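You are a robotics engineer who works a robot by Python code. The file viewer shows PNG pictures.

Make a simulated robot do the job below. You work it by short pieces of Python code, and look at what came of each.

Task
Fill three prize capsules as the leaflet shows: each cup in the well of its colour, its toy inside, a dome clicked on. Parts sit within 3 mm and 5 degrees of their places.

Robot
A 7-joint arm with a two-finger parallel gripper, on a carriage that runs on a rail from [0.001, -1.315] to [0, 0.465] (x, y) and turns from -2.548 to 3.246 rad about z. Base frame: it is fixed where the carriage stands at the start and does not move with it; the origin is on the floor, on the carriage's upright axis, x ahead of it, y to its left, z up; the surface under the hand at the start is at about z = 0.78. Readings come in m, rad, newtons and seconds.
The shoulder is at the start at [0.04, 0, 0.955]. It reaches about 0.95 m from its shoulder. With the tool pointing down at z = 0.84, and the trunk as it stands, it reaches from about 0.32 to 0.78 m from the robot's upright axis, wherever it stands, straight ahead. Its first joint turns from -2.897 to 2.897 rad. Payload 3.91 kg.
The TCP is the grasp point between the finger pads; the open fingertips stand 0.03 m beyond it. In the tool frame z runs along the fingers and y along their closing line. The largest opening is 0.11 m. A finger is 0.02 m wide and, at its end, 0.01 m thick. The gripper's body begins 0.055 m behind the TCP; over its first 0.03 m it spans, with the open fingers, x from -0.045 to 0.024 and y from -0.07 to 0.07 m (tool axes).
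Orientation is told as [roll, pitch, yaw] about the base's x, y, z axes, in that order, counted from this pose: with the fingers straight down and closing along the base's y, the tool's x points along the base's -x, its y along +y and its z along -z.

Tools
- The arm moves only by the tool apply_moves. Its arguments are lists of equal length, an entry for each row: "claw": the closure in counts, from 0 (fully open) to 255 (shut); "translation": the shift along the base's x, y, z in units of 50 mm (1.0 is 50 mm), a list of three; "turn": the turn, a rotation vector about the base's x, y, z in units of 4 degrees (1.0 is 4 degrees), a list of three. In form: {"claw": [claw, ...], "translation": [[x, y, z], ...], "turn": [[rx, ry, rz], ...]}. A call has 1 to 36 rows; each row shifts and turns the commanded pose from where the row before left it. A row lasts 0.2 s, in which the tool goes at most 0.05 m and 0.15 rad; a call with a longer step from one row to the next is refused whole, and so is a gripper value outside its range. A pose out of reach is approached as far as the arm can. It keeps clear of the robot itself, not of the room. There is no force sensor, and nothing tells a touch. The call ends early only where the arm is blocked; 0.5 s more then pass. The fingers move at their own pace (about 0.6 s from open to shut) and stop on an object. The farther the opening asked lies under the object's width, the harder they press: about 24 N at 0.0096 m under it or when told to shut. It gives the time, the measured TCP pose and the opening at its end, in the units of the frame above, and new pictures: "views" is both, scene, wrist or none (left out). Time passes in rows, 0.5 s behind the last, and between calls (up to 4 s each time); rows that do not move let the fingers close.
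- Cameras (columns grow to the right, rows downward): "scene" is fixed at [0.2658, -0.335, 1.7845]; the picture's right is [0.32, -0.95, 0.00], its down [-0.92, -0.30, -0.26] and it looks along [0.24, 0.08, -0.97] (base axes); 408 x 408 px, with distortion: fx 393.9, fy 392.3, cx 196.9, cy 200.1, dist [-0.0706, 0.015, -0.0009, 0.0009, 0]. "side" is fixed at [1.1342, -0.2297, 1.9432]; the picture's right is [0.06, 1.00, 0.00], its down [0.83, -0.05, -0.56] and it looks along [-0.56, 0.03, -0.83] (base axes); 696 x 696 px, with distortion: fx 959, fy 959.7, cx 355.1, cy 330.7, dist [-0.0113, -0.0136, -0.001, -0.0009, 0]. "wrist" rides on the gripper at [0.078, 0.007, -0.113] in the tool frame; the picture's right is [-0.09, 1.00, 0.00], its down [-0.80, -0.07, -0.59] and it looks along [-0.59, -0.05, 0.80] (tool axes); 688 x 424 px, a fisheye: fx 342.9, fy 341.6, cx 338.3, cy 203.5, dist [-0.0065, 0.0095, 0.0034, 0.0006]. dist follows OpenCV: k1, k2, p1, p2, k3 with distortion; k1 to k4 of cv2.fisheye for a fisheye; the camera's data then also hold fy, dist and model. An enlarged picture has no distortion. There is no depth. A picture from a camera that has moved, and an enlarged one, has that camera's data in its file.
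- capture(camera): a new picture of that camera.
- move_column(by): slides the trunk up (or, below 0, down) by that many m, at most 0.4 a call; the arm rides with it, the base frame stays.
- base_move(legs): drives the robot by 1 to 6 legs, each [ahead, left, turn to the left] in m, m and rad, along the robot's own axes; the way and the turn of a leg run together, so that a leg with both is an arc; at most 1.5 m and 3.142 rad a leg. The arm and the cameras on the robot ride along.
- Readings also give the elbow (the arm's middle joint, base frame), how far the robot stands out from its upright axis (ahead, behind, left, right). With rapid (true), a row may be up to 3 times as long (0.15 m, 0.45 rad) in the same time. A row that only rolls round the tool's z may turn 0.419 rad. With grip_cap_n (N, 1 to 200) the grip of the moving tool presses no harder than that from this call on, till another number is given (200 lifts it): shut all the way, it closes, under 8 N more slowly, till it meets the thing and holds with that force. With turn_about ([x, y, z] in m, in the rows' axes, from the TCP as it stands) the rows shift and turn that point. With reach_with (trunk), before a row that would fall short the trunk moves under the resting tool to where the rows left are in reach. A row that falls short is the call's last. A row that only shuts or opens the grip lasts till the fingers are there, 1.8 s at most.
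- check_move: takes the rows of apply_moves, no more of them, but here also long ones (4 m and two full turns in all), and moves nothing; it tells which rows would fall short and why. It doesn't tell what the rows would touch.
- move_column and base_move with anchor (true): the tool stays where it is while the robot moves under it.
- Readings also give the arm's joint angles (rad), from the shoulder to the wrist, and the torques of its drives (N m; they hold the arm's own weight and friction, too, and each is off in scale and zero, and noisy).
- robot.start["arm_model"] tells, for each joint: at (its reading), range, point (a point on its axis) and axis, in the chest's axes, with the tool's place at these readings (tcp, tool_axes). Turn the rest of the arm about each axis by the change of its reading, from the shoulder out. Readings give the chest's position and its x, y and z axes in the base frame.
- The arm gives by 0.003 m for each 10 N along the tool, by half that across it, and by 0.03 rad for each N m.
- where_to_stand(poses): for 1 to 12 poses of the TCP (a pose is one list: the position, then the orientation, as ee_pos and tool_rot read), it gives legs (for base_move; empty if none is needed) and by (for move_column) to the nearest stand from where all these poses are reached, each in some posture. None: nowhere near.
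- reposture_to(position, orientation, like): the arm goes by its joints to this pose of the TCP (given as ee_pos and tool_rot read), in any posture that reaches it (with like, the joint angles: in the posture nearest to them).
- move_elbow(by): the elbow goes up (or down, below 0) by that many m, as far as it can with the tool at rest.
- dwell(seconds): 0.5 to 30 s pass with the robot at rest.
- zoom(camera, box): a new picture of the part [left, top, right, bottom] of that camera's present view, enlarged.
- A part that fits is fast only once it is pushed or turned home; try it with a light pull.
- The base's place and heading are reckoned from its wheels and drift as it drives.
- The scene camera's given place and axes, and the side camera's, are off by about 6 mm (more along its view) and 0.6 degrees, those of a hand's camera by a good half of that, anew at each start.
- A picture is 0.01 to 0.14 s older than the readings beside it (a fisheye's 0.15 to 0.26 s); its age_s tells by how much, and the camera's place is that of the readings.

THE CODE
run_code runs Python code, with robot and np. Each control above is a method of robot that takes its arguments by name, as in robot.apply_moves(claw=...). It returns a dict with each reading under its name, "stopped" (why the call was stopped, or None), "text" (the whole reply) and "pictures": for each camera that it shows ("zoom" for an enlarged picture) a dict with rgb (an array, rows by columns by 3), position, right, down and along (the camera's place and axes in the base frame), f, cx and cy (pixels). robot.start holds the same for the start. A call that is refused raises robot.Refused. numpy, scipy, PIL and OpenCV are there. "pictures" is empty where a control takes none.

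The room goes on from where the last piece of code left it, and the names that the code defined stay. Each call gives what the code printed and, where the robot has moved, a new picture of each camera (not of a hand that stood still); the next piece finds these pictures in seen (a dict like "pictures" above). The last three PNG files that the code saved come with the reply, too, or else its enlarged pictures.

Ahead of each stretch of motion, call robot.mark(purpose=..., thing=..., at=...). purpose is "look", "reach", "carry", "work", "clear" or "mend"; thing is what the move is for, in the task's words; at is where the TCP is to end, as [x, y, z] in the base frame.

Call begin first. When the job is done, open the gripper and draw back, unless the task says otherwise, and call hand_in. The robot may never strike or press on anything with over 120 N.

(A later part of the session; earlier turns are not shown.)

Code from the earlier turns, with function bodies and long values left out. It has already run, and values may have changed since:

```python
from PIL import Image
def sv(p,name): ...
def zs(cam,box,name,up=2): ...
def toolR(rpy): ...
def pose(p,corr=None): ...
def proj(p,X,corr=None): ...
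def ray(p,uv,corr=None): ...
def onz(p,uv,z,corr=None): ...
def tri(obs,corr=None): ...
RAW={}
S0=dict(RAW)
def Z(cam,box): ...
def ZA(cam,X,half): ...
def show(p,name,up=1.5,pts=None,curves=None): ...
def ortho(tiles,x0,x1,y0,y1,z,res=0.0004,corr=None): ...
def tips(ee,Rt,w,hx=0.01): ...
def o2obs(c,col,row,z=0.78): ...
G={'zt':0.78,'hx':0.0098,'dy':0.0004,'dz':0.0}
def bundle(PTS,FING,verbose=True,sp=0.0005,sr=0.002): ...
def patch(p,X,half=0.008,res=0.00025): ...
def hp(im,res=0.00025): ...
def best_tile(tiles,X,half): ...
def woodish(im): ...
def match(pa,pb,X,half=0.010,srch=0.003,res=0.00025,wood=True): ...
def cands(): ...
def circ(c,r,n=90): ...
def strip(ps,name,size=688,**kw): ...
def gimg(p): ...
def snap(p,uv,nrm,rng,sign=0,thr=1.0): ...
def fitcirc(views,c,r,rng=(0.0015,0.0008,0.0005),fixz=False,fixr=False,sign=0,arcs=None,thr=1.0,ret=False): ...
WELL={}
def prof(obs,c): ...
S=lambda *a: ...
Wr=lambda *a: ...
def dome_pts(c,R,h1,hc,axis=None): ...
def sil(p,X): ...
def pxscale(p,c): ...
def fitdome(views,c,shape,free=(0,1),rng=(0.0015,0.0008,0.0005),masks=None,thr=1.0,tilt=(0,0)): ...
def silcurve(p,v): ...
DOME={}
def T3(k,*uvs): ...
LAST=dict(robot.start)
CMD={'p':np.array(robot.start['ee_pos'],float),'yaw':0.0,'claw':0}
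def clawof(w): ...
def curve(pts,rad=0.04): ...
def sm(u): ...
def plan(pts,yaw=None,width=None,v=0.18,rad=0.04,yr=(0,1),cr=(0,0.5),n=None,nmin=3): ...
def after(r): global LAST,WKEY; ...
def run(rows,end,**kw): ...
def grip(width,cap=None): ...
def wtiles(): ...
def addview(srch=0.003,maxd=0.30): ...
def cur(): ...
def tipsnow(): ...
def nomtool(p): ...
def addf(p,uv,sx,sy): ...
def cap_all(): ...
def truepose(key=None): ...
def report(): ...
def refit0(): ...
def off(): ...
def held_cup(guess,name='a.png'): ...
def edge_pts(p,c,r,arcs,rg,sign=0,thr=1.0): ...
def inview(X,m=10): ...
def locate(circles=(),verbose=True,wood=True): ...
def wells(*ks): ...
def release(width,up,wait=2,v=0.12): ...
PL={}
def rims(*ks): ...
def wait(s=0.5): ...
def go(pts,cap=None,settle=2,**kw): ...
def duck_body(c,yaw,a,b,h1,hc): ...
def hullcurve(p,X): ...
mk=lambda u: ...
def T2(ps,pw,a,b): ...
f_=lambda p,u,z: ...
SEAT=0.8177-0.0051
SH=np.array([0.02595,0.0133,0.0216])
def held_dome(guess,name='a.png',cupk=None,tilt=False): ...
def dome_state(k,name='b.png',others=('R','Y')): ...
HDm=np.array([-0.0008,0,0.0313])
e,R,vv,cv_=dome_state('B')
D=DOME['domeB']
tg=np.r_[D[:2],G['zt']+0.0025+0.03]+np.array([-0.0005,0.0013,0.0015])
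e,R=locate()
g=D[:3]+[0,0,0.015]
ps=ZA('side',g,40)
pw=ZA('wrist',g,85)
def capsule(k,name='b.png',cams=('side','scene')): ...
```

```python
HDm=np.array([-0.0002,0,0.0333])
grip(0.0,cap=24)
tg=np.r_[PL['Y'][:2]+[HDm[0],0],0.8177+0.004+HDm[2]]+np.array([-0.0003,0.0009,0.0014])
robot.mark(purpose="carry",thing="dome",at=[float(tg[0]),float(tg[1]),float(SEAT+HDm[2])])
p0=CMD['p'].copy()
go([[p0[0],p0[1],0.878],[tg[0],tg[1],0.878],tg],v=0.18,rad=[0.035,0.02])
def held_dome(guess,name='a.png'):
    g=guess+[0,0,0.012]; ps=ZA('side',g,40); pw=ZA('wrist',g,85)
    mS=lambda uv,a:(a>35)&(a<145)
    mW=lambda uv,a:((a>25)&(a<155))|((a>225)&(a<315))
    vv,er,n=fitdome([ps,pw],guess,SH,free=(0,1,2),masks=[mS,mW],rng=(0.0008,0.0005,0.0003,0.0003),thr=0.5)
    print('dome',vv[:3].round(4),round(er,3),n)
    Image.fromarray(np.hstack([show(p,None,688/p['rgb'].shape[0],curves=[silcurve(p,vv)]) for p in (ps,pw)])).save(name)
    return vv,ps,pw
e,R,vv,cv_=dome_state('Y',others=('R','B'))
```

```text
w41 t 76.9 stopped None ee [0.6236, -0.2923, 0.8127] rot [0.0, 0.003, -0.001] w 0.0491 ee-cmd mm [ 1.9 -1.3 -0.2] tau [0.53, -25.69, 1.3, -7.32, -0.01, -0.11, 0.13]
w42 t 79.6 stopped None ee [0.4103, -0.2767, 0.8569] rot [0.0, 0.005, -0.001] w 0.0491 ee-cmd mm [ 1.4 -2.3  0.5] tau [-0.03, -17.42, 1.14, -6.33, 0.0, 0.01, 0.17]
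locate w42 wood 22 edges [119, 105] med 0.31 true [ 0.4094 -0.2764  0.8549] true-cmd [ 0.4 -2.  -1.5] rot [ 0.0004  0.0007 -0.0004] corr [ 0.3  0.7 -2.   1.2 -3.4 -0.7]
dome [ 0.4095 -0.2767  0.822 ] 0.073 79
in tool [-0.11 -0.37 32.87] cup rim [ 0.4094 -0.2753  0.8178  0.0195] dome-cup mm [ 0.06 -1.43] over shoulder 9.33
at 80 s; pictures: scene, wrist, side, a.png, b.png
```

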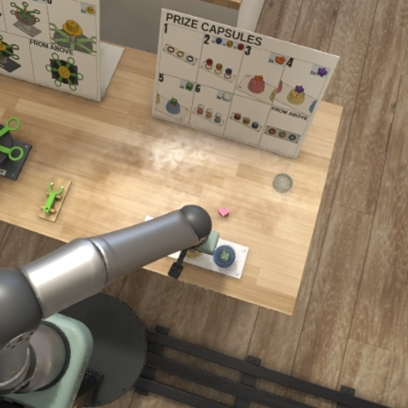

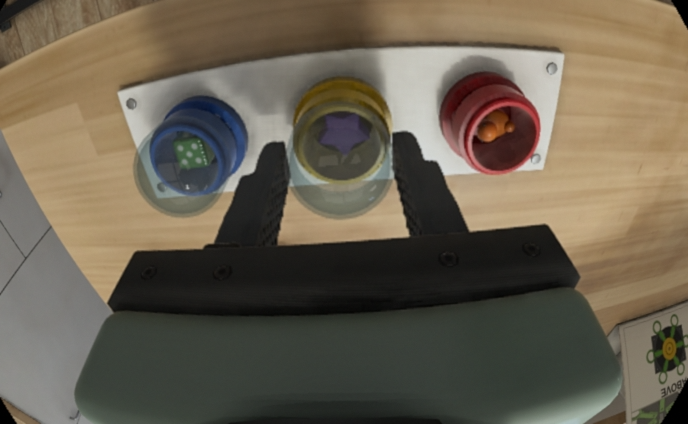

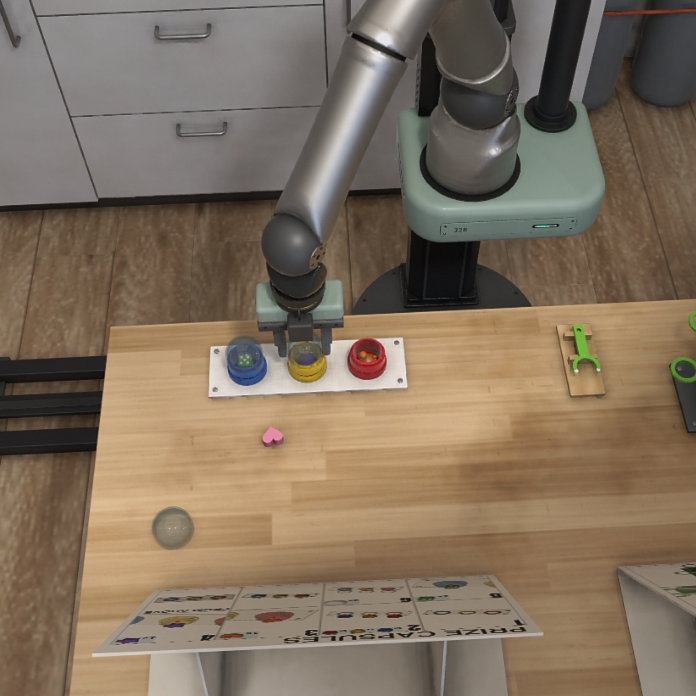

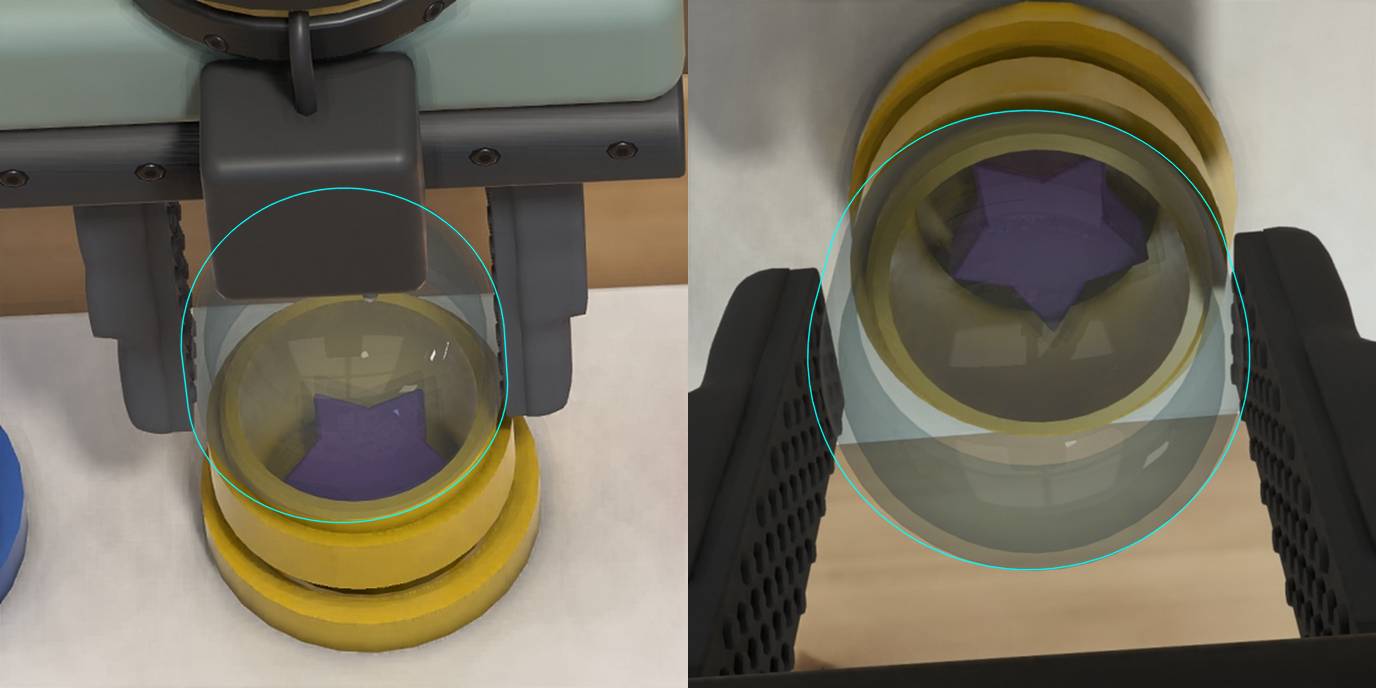

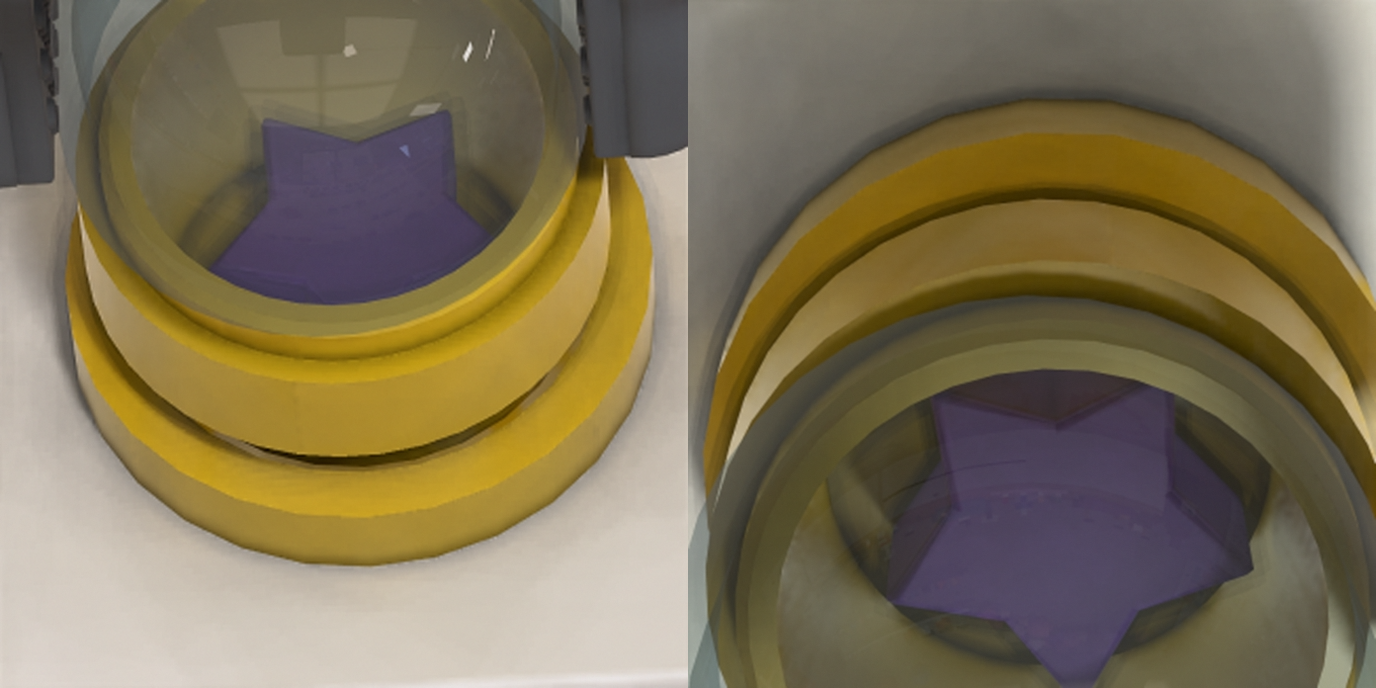

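```python
HDm=np.array([-0.0001,0,0.0329])
p0=CMD['p'].copy()
go([p0+[-0.0004,0.0013,-0.0025],p0+[-0.0004,0.0013,-0.0095]],v=0.02,rad=0.002)
e,R,vv,cv_=dome_state('Y',others=('R','B'))
```

```text
w43 t 80.9 stopped None ee [0.4102, -0.2741, 0.8499] rot [-0.004, 0.001, -0.001] w 0.0491 ee-cmd mm [ 1.7 -1.   3. ] tau [-0.42, -13.08, 2.16, -3.62, 0.11, 0.21, 0.16]
locate w43 wood 21 edges [120, 105] med 0.32 true [ 0.4088 -0.2747  0.8485] true-cmd [ 0.3 -1.6  1.6] rot [-0.0029 -0.0031 -0.0006] corr [-0.7 -0.7  0.   0.4 -2.5 -1.4]
dome [ 0.4089 -0.2752  0.8159] 0.07 80
in tool [ 0.03 -0.38 32.61] cup rim [ 0.4094 -0.275   0.8177  0.0195] dome-cup mm [-0.48 -0.19] over shoulder 3.23
at 81 s; pictures: scene, wrist, side, a.png, b.png
```

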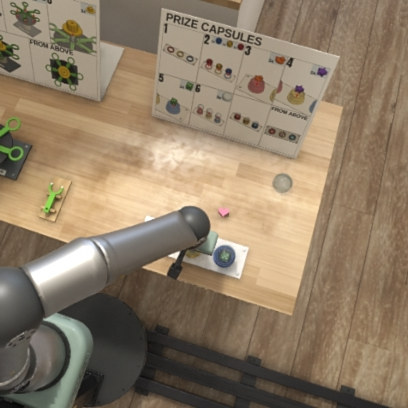

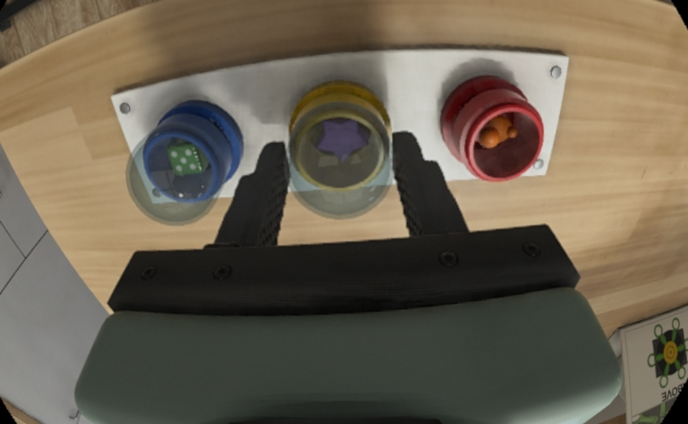

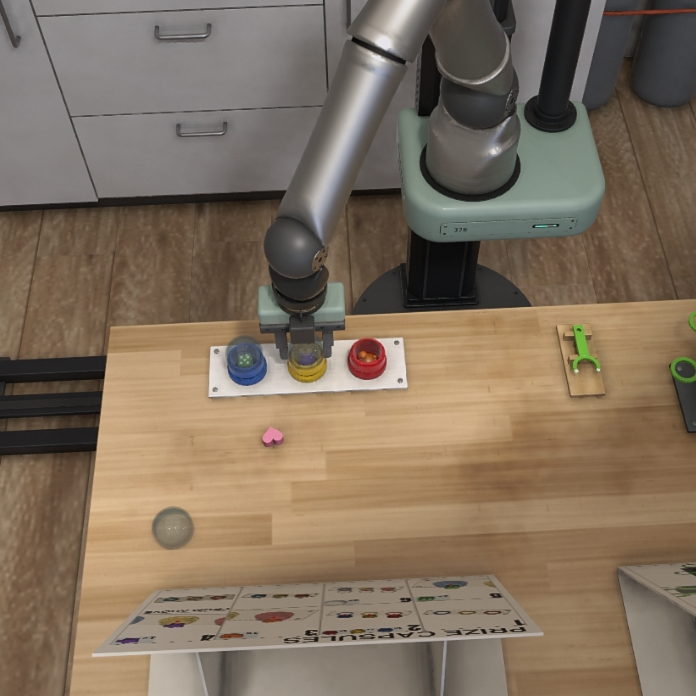

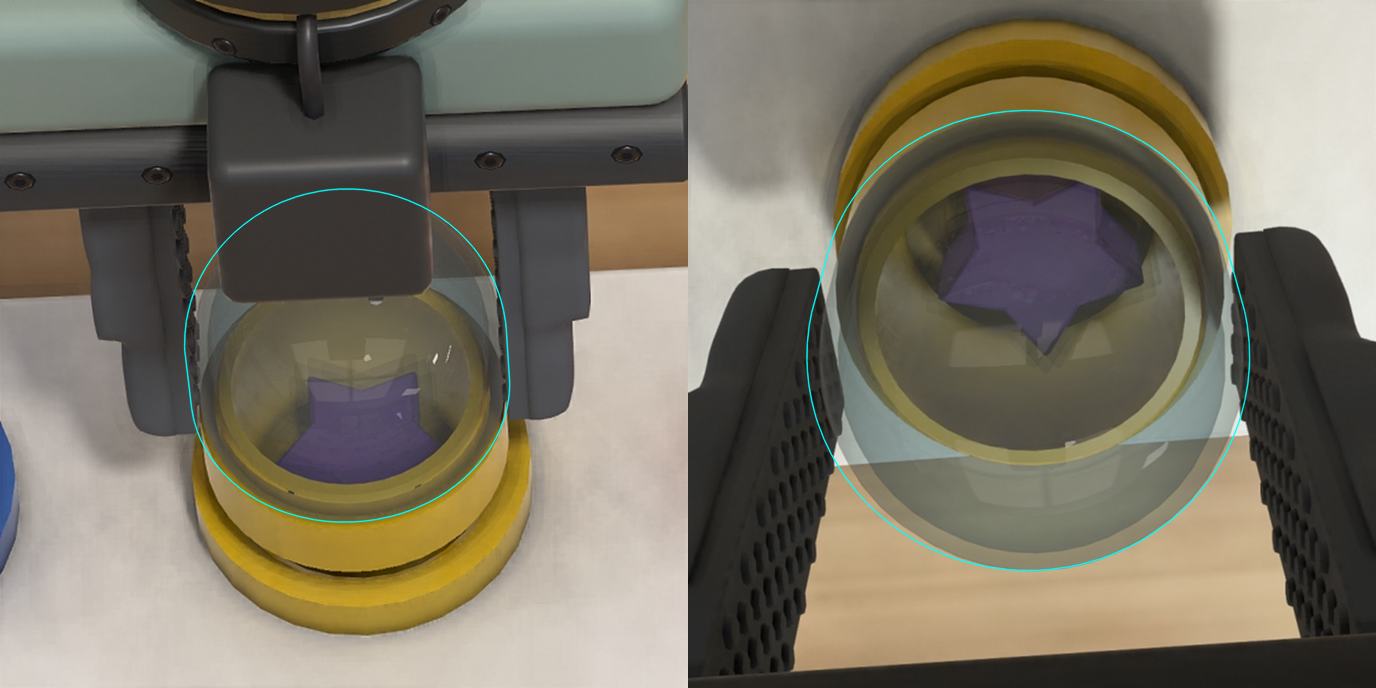

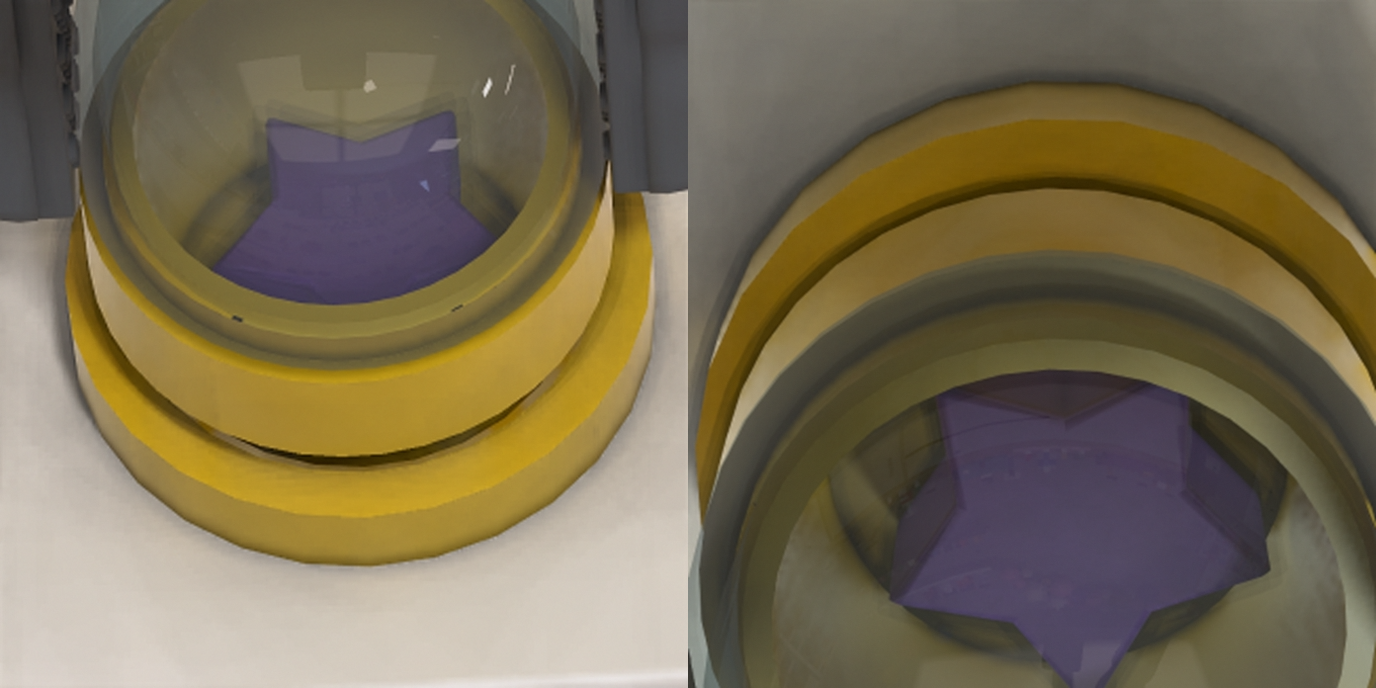

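```python
robot.mark(purpose="work",thing="dome",at=[float(e[0]),float(e[1]),float(SEAT+HDm[2])])
go([CMD['p']+[0.0004,0,-0.0085]],v=0.01)
HDm=np.array([0,0,0.0321])
e,R,vv,cv_=dome_state('Y',others=('R','B'))
```

```text
w44 t 82.6 stopped None ee [0.4113, -0.2751, 0.8459] rot [0.001, 0.0, 0.0] w 0.0491 ee-cmd mm [ 2.4 -2.   7.5] tau [0.22, -8.35, 1.59, -1.52, 0.13, -0.74, 0.21]
locate w44 wood 18 edges [120, 104] med 0.31 true [ 0.4096 -0.275   0.8447] true-cmd [ 0.6 -1.9  6.3] rot [-0.0013 -0.0026  0.0008] corr [-0.  -0.3 -0.7  1.3 -1.7 -0.6]
dome [ 0.4095 -0.2755  0.8128] 0.075 77
in tool [ 0.17 -0.5  31.89] cup rim [ 0.4095 -0.275   0.8177  0.0195] dome-cup mm [-0.02 -0.49] over shoulder 0.21
at 83 s; pictures: scene, wrist, side, a.png, b.png
```

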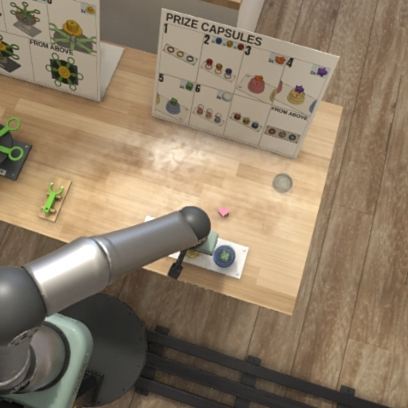

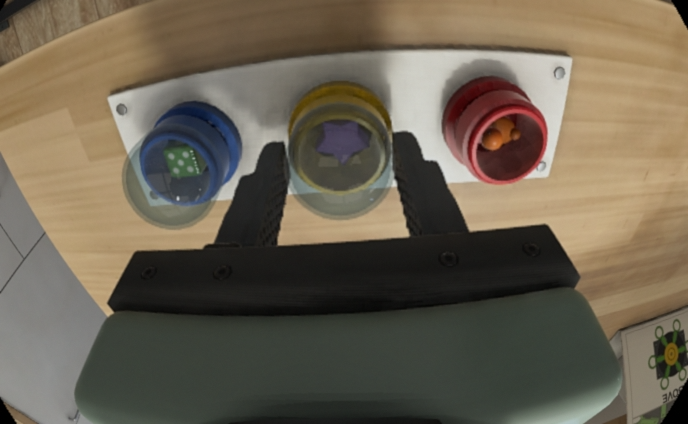

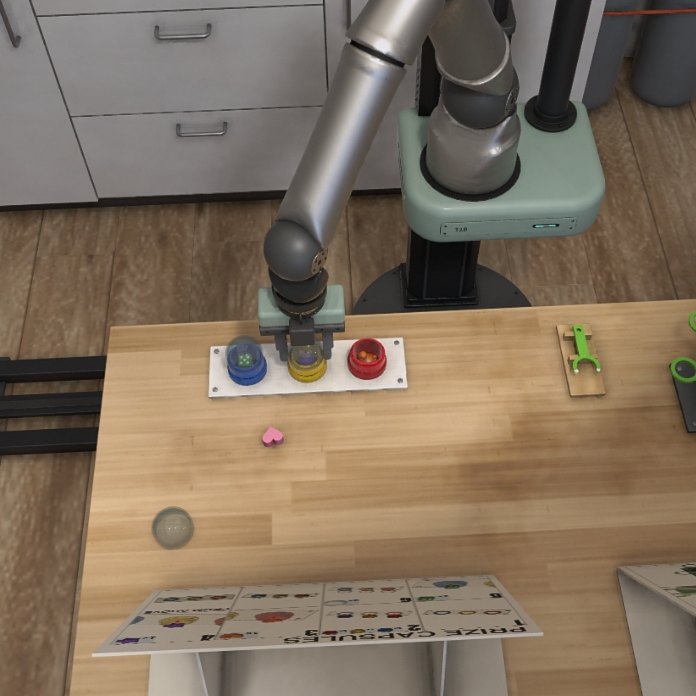

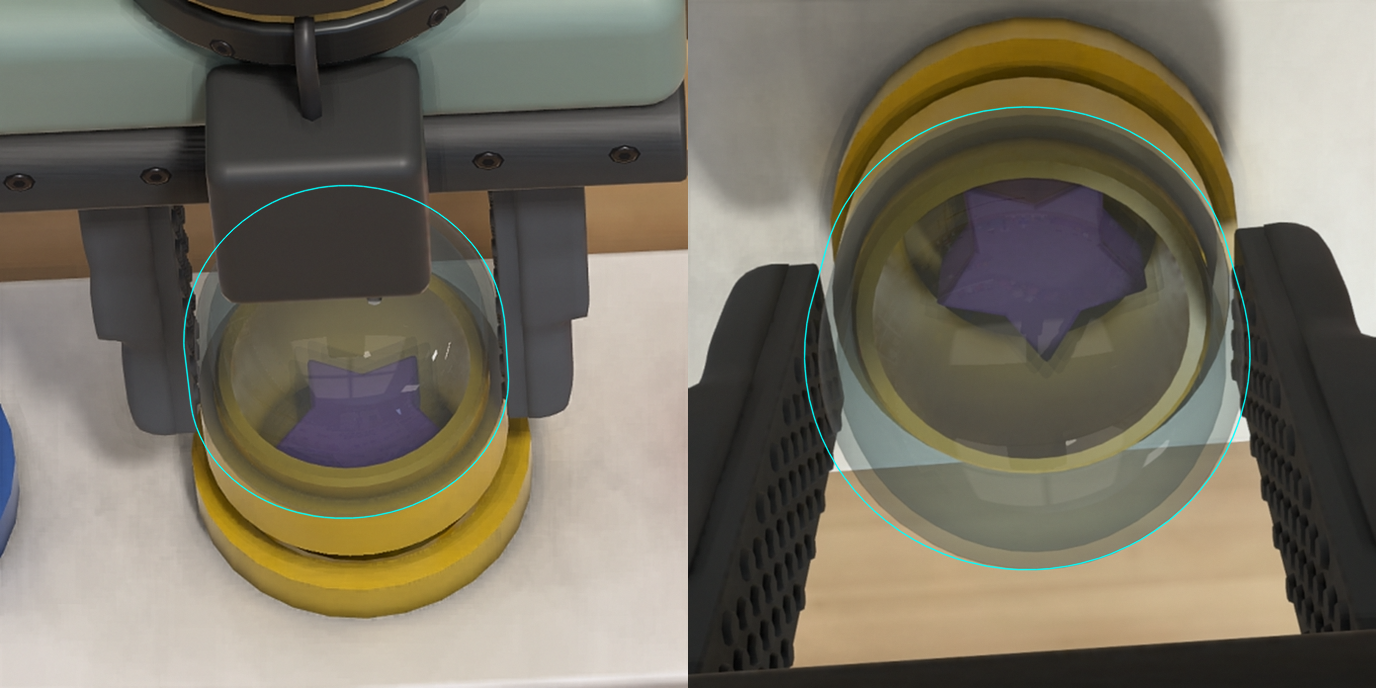

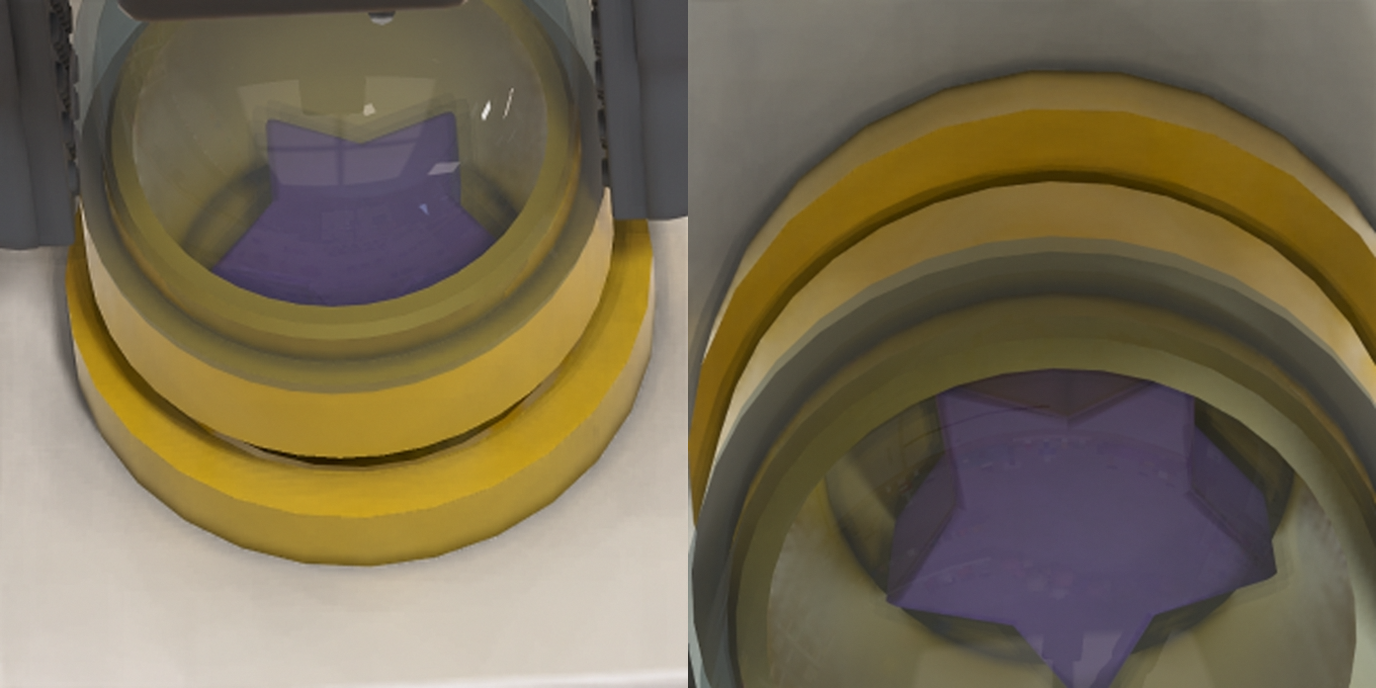

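```python
go([CMD['p']+[0,-0.0002,0.0100]],v=0.025)
PL['Y'][:3]=cv_[:3]+[0,0,0.002]; HDm=np.array([0.0001,0,0.0317])
e,R,vv,cv_=dome_state('Y',others=('R','B'))
print('cup lifted mm',(cv_[2]-0.8177)*1000,'to well',((cv_[:2]-WELL['wY'][:2])*1000).round(2))
D=DOME['domeC']
print(robot.where_to_stand(poses=[[D[0],D[1],0.812,0,0,0],[D[0],D[1],0.885,0,0,0],[0.41,-0.189,0.845,0,0,0]])['text'])
```

```text
w45 t 83.7 stopped None ee [0.4097, -0.2747, 0.849] rot [0.0, 0.005, -0.001] w 0.0491 ee-cmd mm [ 0.8 -1.4  0.6] tau [0.3, -16.62, 1.24, -6.35, 0.0, -0.19, 0.19]
locate w45 wood 19 edges [119, 102] med 0.3 true [ 0.4094 -0.274   0.8469] true-cmd [ 0.4 -0.7 -1.5] rot [ 0.0008  0.0007 -0.    ] corr [ 0.6  0.1 -1.8  0.1 -2.6 -0.9]
dome [ 0.4092 -0.2744  0.8151] 0.082 80
in tool [ 0.16 -0.48 31.85] cup rim [ 0.4092 -0.274   0.8198  0.0194] dome-cup mm [-0.07 -0.38] over shoulder 0.36
cup lifted mm 2.1085806732940027 to well [-0.18  0.63]
legs: [[0.0002, -0.3744, 0.0]]
by: 0.1
at 84 s; pictures: scene, wrist, side, a.png, b.png
```

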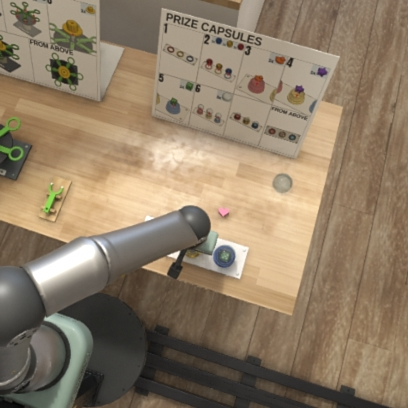

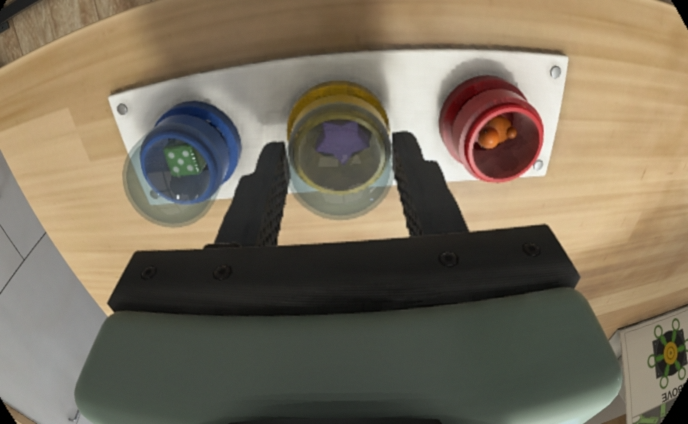

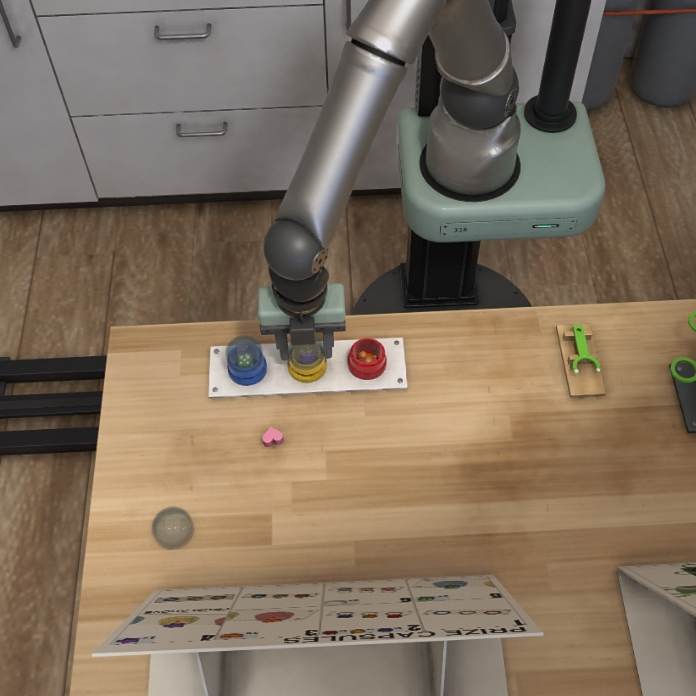

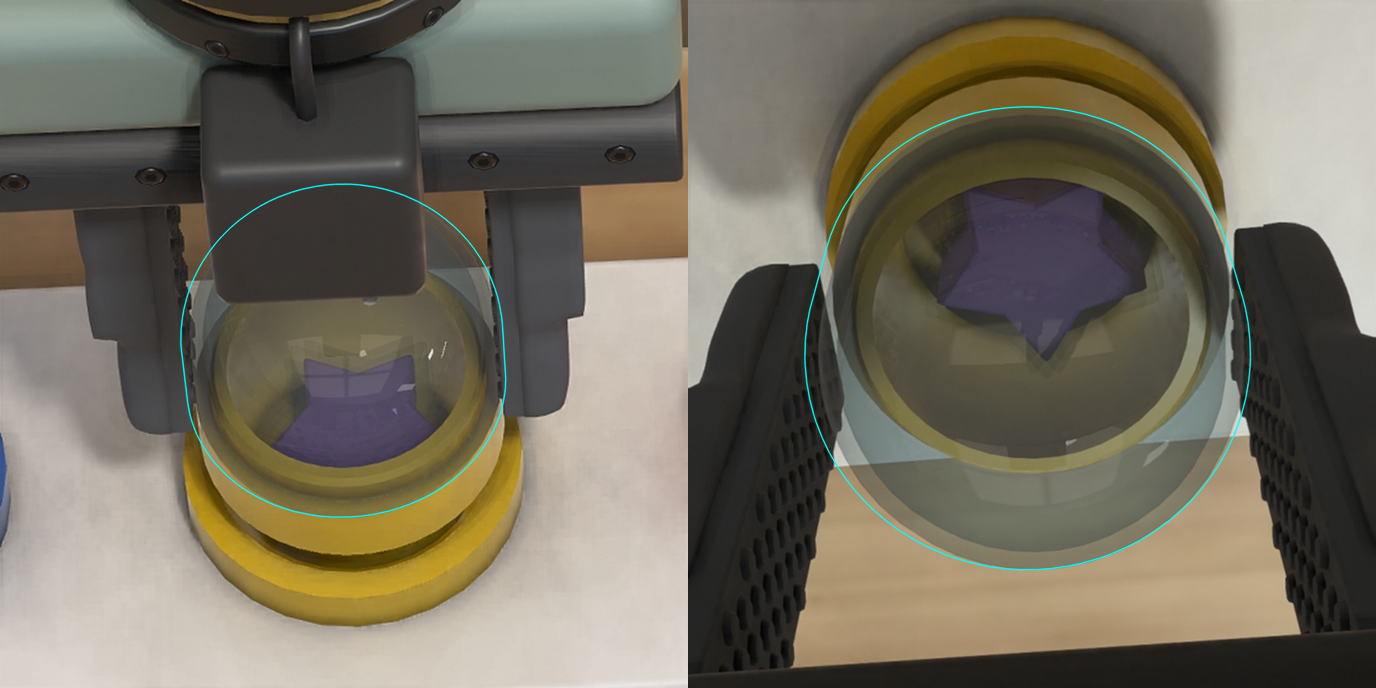

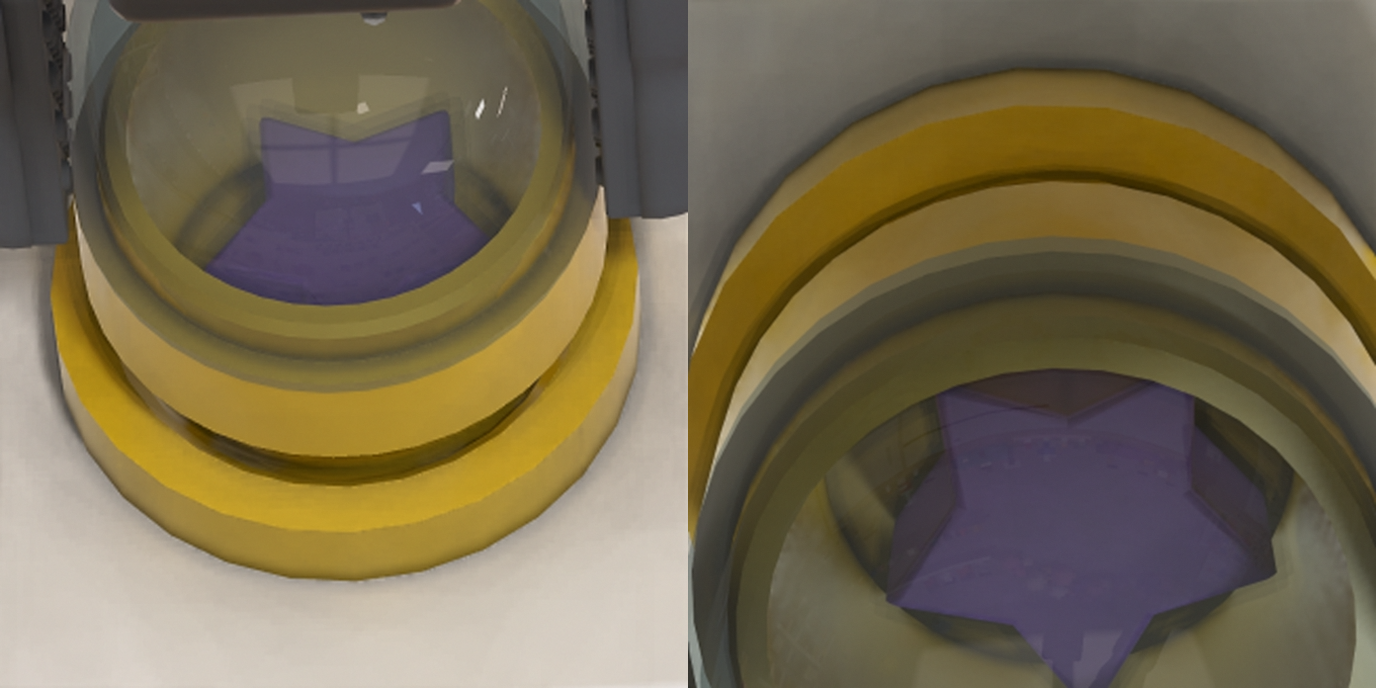

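```python
go([CMD['p']+[0,-0.0003,-0.0027]],v=0.02,settle=0)
robot.mark(purpose="clear",thing="dome",at=[float(x) for x in CMD['p']+[0,0,0.055]])
release(0.068,0.055)
robot.mark(purpose="reach",thing="dome",at=[float(D[0]),float(D[1]),0.812])
b0=np.array(LAST['robot x, y, heading'])
r=robot.base_move(legs=[[0,-0.177,0]]); print(r['text'])
b1=np.array(r['robot x, y, heading']); CMD['p']=CMD['p']+np.r_[(b1-b0)[:2],0]; after(r)
cap_all()
for c in ('scene','side'): print(c,RAW[c]['position'],S0[c]['position'])
```

```text
w46 t 84.6 stopped None ee [0.4115, -0.276, 0.846] rot [0.0, 0.003, -0.001] w 0.0491 ee-cmd mm [ 2.5 -2.4  0.3] tau [0.7, -16.73, 1.54, -5.66, 0.16, -0.1, 0.08]
w47 t 86.4 stopped None ee [0.4113, -0.2769, 0.9008] rot [0.0, 0.003, -0.001] w 0.0681 ee-cmd mm [ 2.4 -3.3  0.1] tau [0.47, -15.59, 1.06, -6.94, 0.08, -0.01, 0.12]
time: 88.0
ee_pos: [0.4104, -0.4578, 0.9012]
tool_rot: [0.0, 0.003, -0.001]
gripper_width: 0.0681
joint angles: [0.571, 0.332, -0.08, 1.92, 0.033, 0.894, -0.667]
joint torques: [-0.22, -16.16, 1.07, -6.33, -0.03, -0.17, 0.14]
elbow: [0.1751, -0.27, 1.3023]
trunk travel left (down, up): [-0.4, 0.19]
robot x, y, heading: [0.0004, -0.1794, 0.003]
stands out: [0.471, 0.209, 0.856, 1.344]
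chest position: [0.0006, -0.1815, 0.9546]
chest axes: [[1.0, 0.0, 0.0], [0.0, 1.0, 0.0001], [0.0, -0.0001, 1.0]]
w48 t 88.0 stopped None ee [0.4104, -0.4578, 0.9012] rot [0.0, 0.003, -0.001] w 0.0681 ee-cmd mm [ 1.4 -5.1  0.5] tau [-0.22, -16.16, 1.07, -6.33, -0.03, -0.17, 0.14]
scene [ 0.2658 -0.335   1.7845] [ 0.2658 -0.335   1.7845]
side [ 1.1342 -0.2297  1.9432] [ 1.1342 -0.2297  1.9432]
at 88 s; pictures: scene, wrist, side
```

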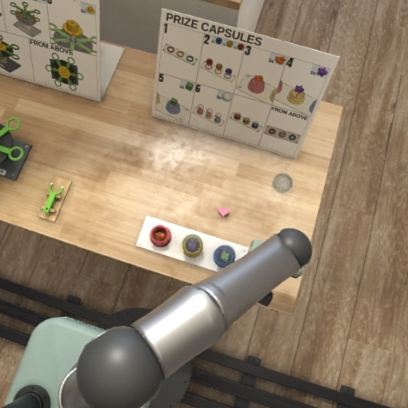

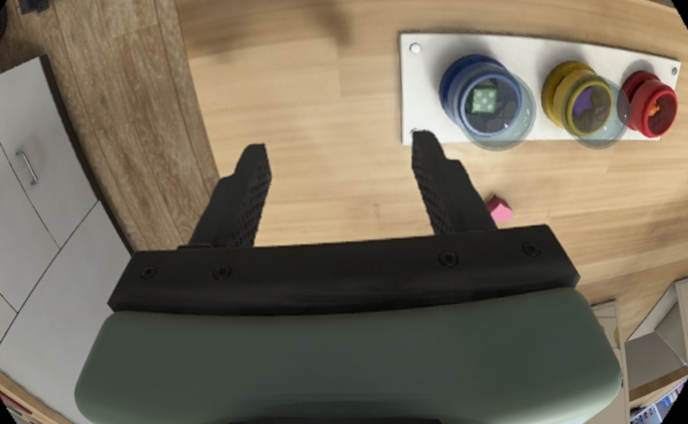

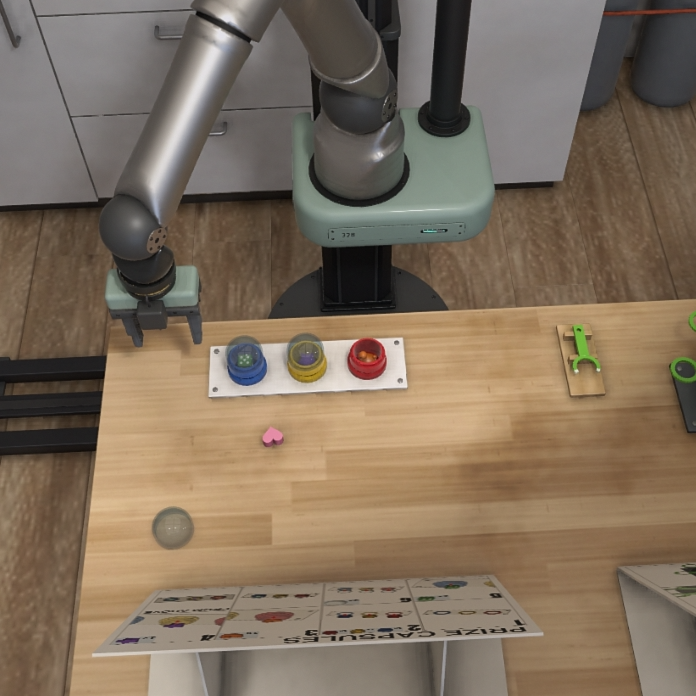

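```python
PL['Y']=capsule('Y')[0]
e,R=locate(rims('B','Y','R'))
CMD['p']=e-np.array([0.0004,-0.0012,-0.0013])
vv=fitdome([ZA('side',D[:3]+[0,0,0.012],32),ZA('scene',D[:3]+[0,0,0.012],20)],D[:3],SH)[0]; print('dome C now',vv[:3].round(4),D[:3].round(4))
tg=np.r_[D[:2],G['zt']+0.003+0.03]+np.array([-0.0004,0.0012,0.0013])
rows,end=plan([[tg[0],tg[1],0.885],tg],v=0.2,rad=0.035,width=0.072); print(robot.check_move(**rows)['text'])
go([[tg[0],tg[1],0.885],tg],v=0.2,rad=0.035,width=0.072)
e,R=locate()
print('dome base in tool',((D[:3]-e)@R*1000).round(2))
g=D[:3]+[0,0,0.015]; ps=ZA('side',g,40); pw=ZA('wrist',g,85)
Image.fromarray(np.hstack([show(p,None,688/p['rgb'].shape[0],pts=tipsnow(),curves=[silcurve(p,D)]) for p in (ps,pw)])).save('a.png')
```

```text
Y rim [ 0.4097 -0.2753  0.8176  0.0194] to well mm [ 0.27 -0.67] 0.055 | dome-cup mm [-0.05  0.02] over shoulder 0.21 0.06
locate w48 wood 13 edges [116, 120, 120] med 0.21 true [ 0.4104 -0.4584  0.8989] true-cmd [ 1.4 -5.7 -1.8] rot [0.0014 0.0007 0.    ] corr [-0.2 -0.5 -1.1 -0.3 -1.3 -0.4]
dome C now [ 0.6461 -0.4519  0.7789] [ 0.6461 -0.4518  0.7789]
every row is in reach
w49 t 90.5 stopped None ee [0.6478, -0.4501, 0.8132] rot [-0.001, 0.005, -0.001] w 0.0718 ee-cmd mm [ 2.1  0.5 -0. ] tau [0.51, -26.88, 1.39, -7.16, 0.0, -0.16, 0.12]
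locate w49 wood 15 edges [] med 0.21 true [ 0.6465 -0.4501  0.812 ] true-cmd [ 0.8  0.6 -1.3] rot [-0.0003  0.0041 -0.0012] corr [-0.6 -0.1 -0.9  2.   1.1 -0.1]
dome base in tool [ 0.28 -1.75 33.04]
at 91 s; pictures: scene, wrist, side, b.png, a.png
```

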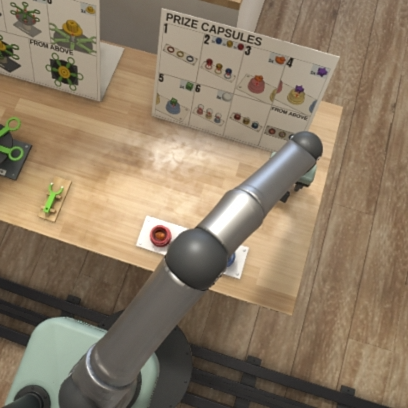

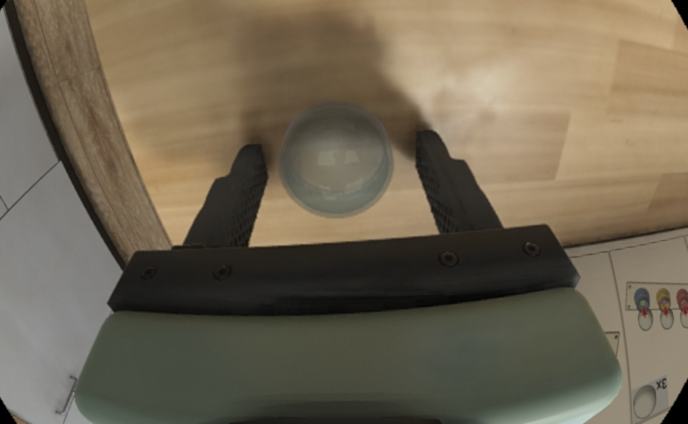

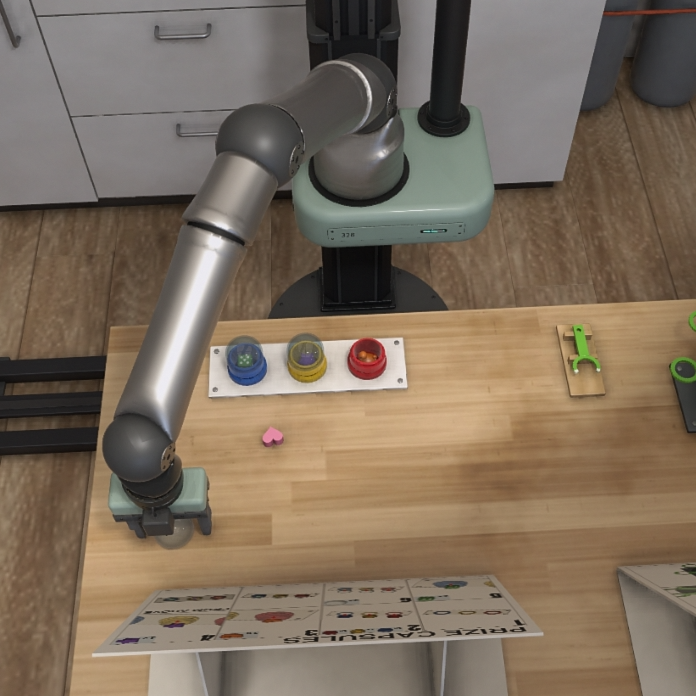

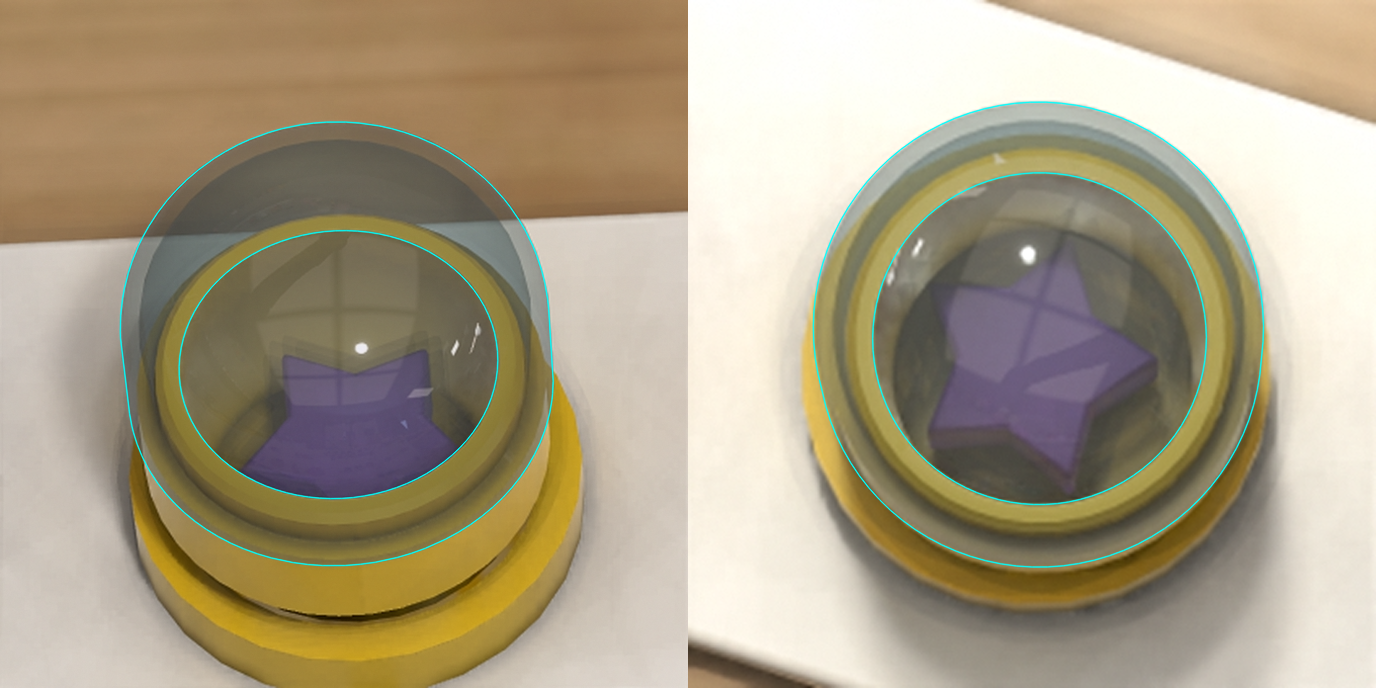

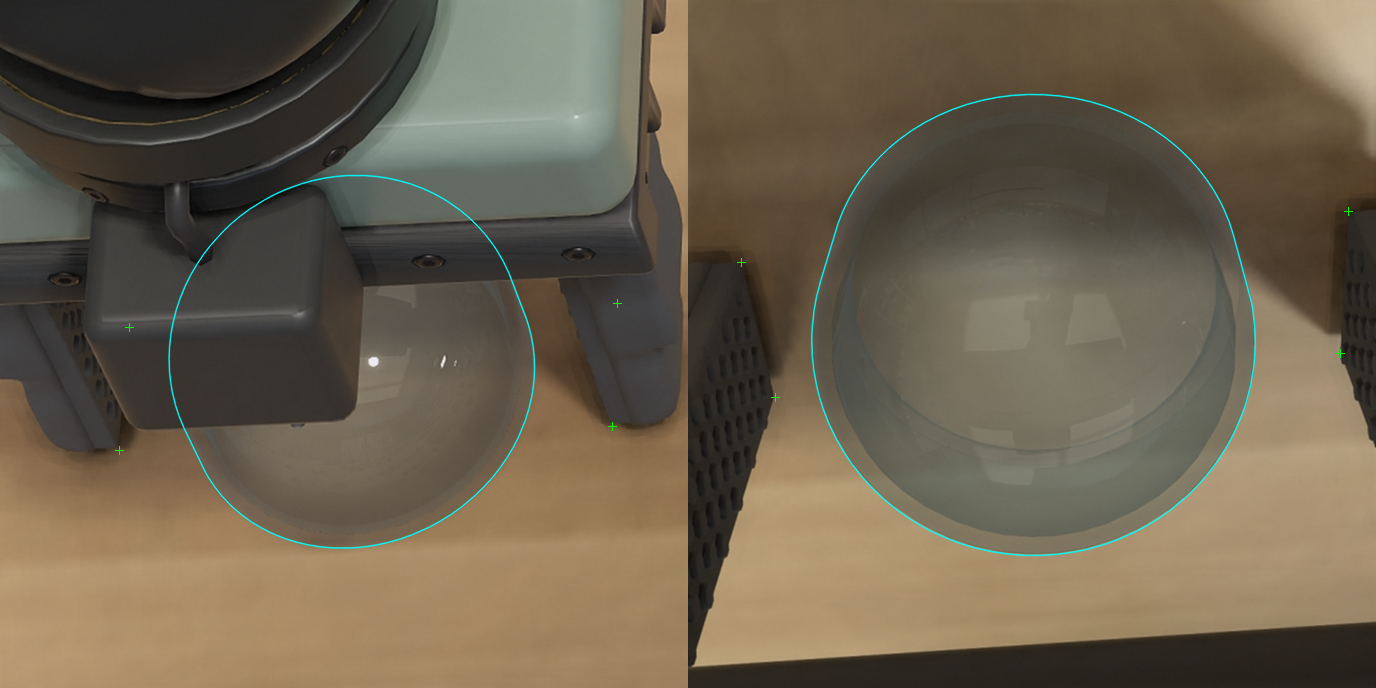

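```python
HDm=np.array([0.0001,0,0.0326])
grip(0.0,cap=24)
tg=np.r_[PL['R'][:2]+[HDm[0],0],0.8177+0.004+HDm[2]]+np.array([-0.0006,-0.0002,0.0014])
robot.mark(purpose="carry",thing="dome",at=[float(tg[0]),float(tg[1]),float(SEAT+HDm[2])])
p0=CMD['p'].copy()
go([[p0[0],p0[1],0.893],[tg[0],tg[1],0.893],tg],v=0.2,rad=[0.04,0.022])
e,R,vv,cv_=dome_state('R',others=('Y','B'))
```

```text
w50 t 91.6 stopped None ee [0.6478, -0.4501, 0.8132] rot [-0.001, 0.005, -0.001] w 0.0476 ee-cmd mm [ 2.1  0.5 -0. ] tau [0.56, -26.13, 1.28, -7.34, 0.0, -0.09, 0.15]
w51 t 95.3 stopped None ee [0.41, -0.1896, 0.8545] rot [-0.001, 0.005, -0.001] w 0.0476 ee-cmd mm [ 0.5 -0.6 -1.2] tau [0.23, -13.08, 1.83, -5.76, 0.04, -0.08, 0.09]
locate w51 wood 16 edges [119, 120] med 0.18 true [ 0.4102 -0.1896  0.8539] true-cmd [ 0.7 -0.6 -1.8] rot [-0.0009  0.0039 -0.0008] corr [ 0.1 -0.5 -1.6  2.4 -0.1 -1.3]
dome [ 0.4099 -0.1902  0.8215] 0.071 78
in tool [ 0.21 -0.57 32.38] cup rim [ 0.41   -0.1888  0.8178  0.0195] dome-cup mm [-0.12 -1.37] over shoulder 8.83
at 95 s; pictures: scene, wrist, side, a.png, b.png
```

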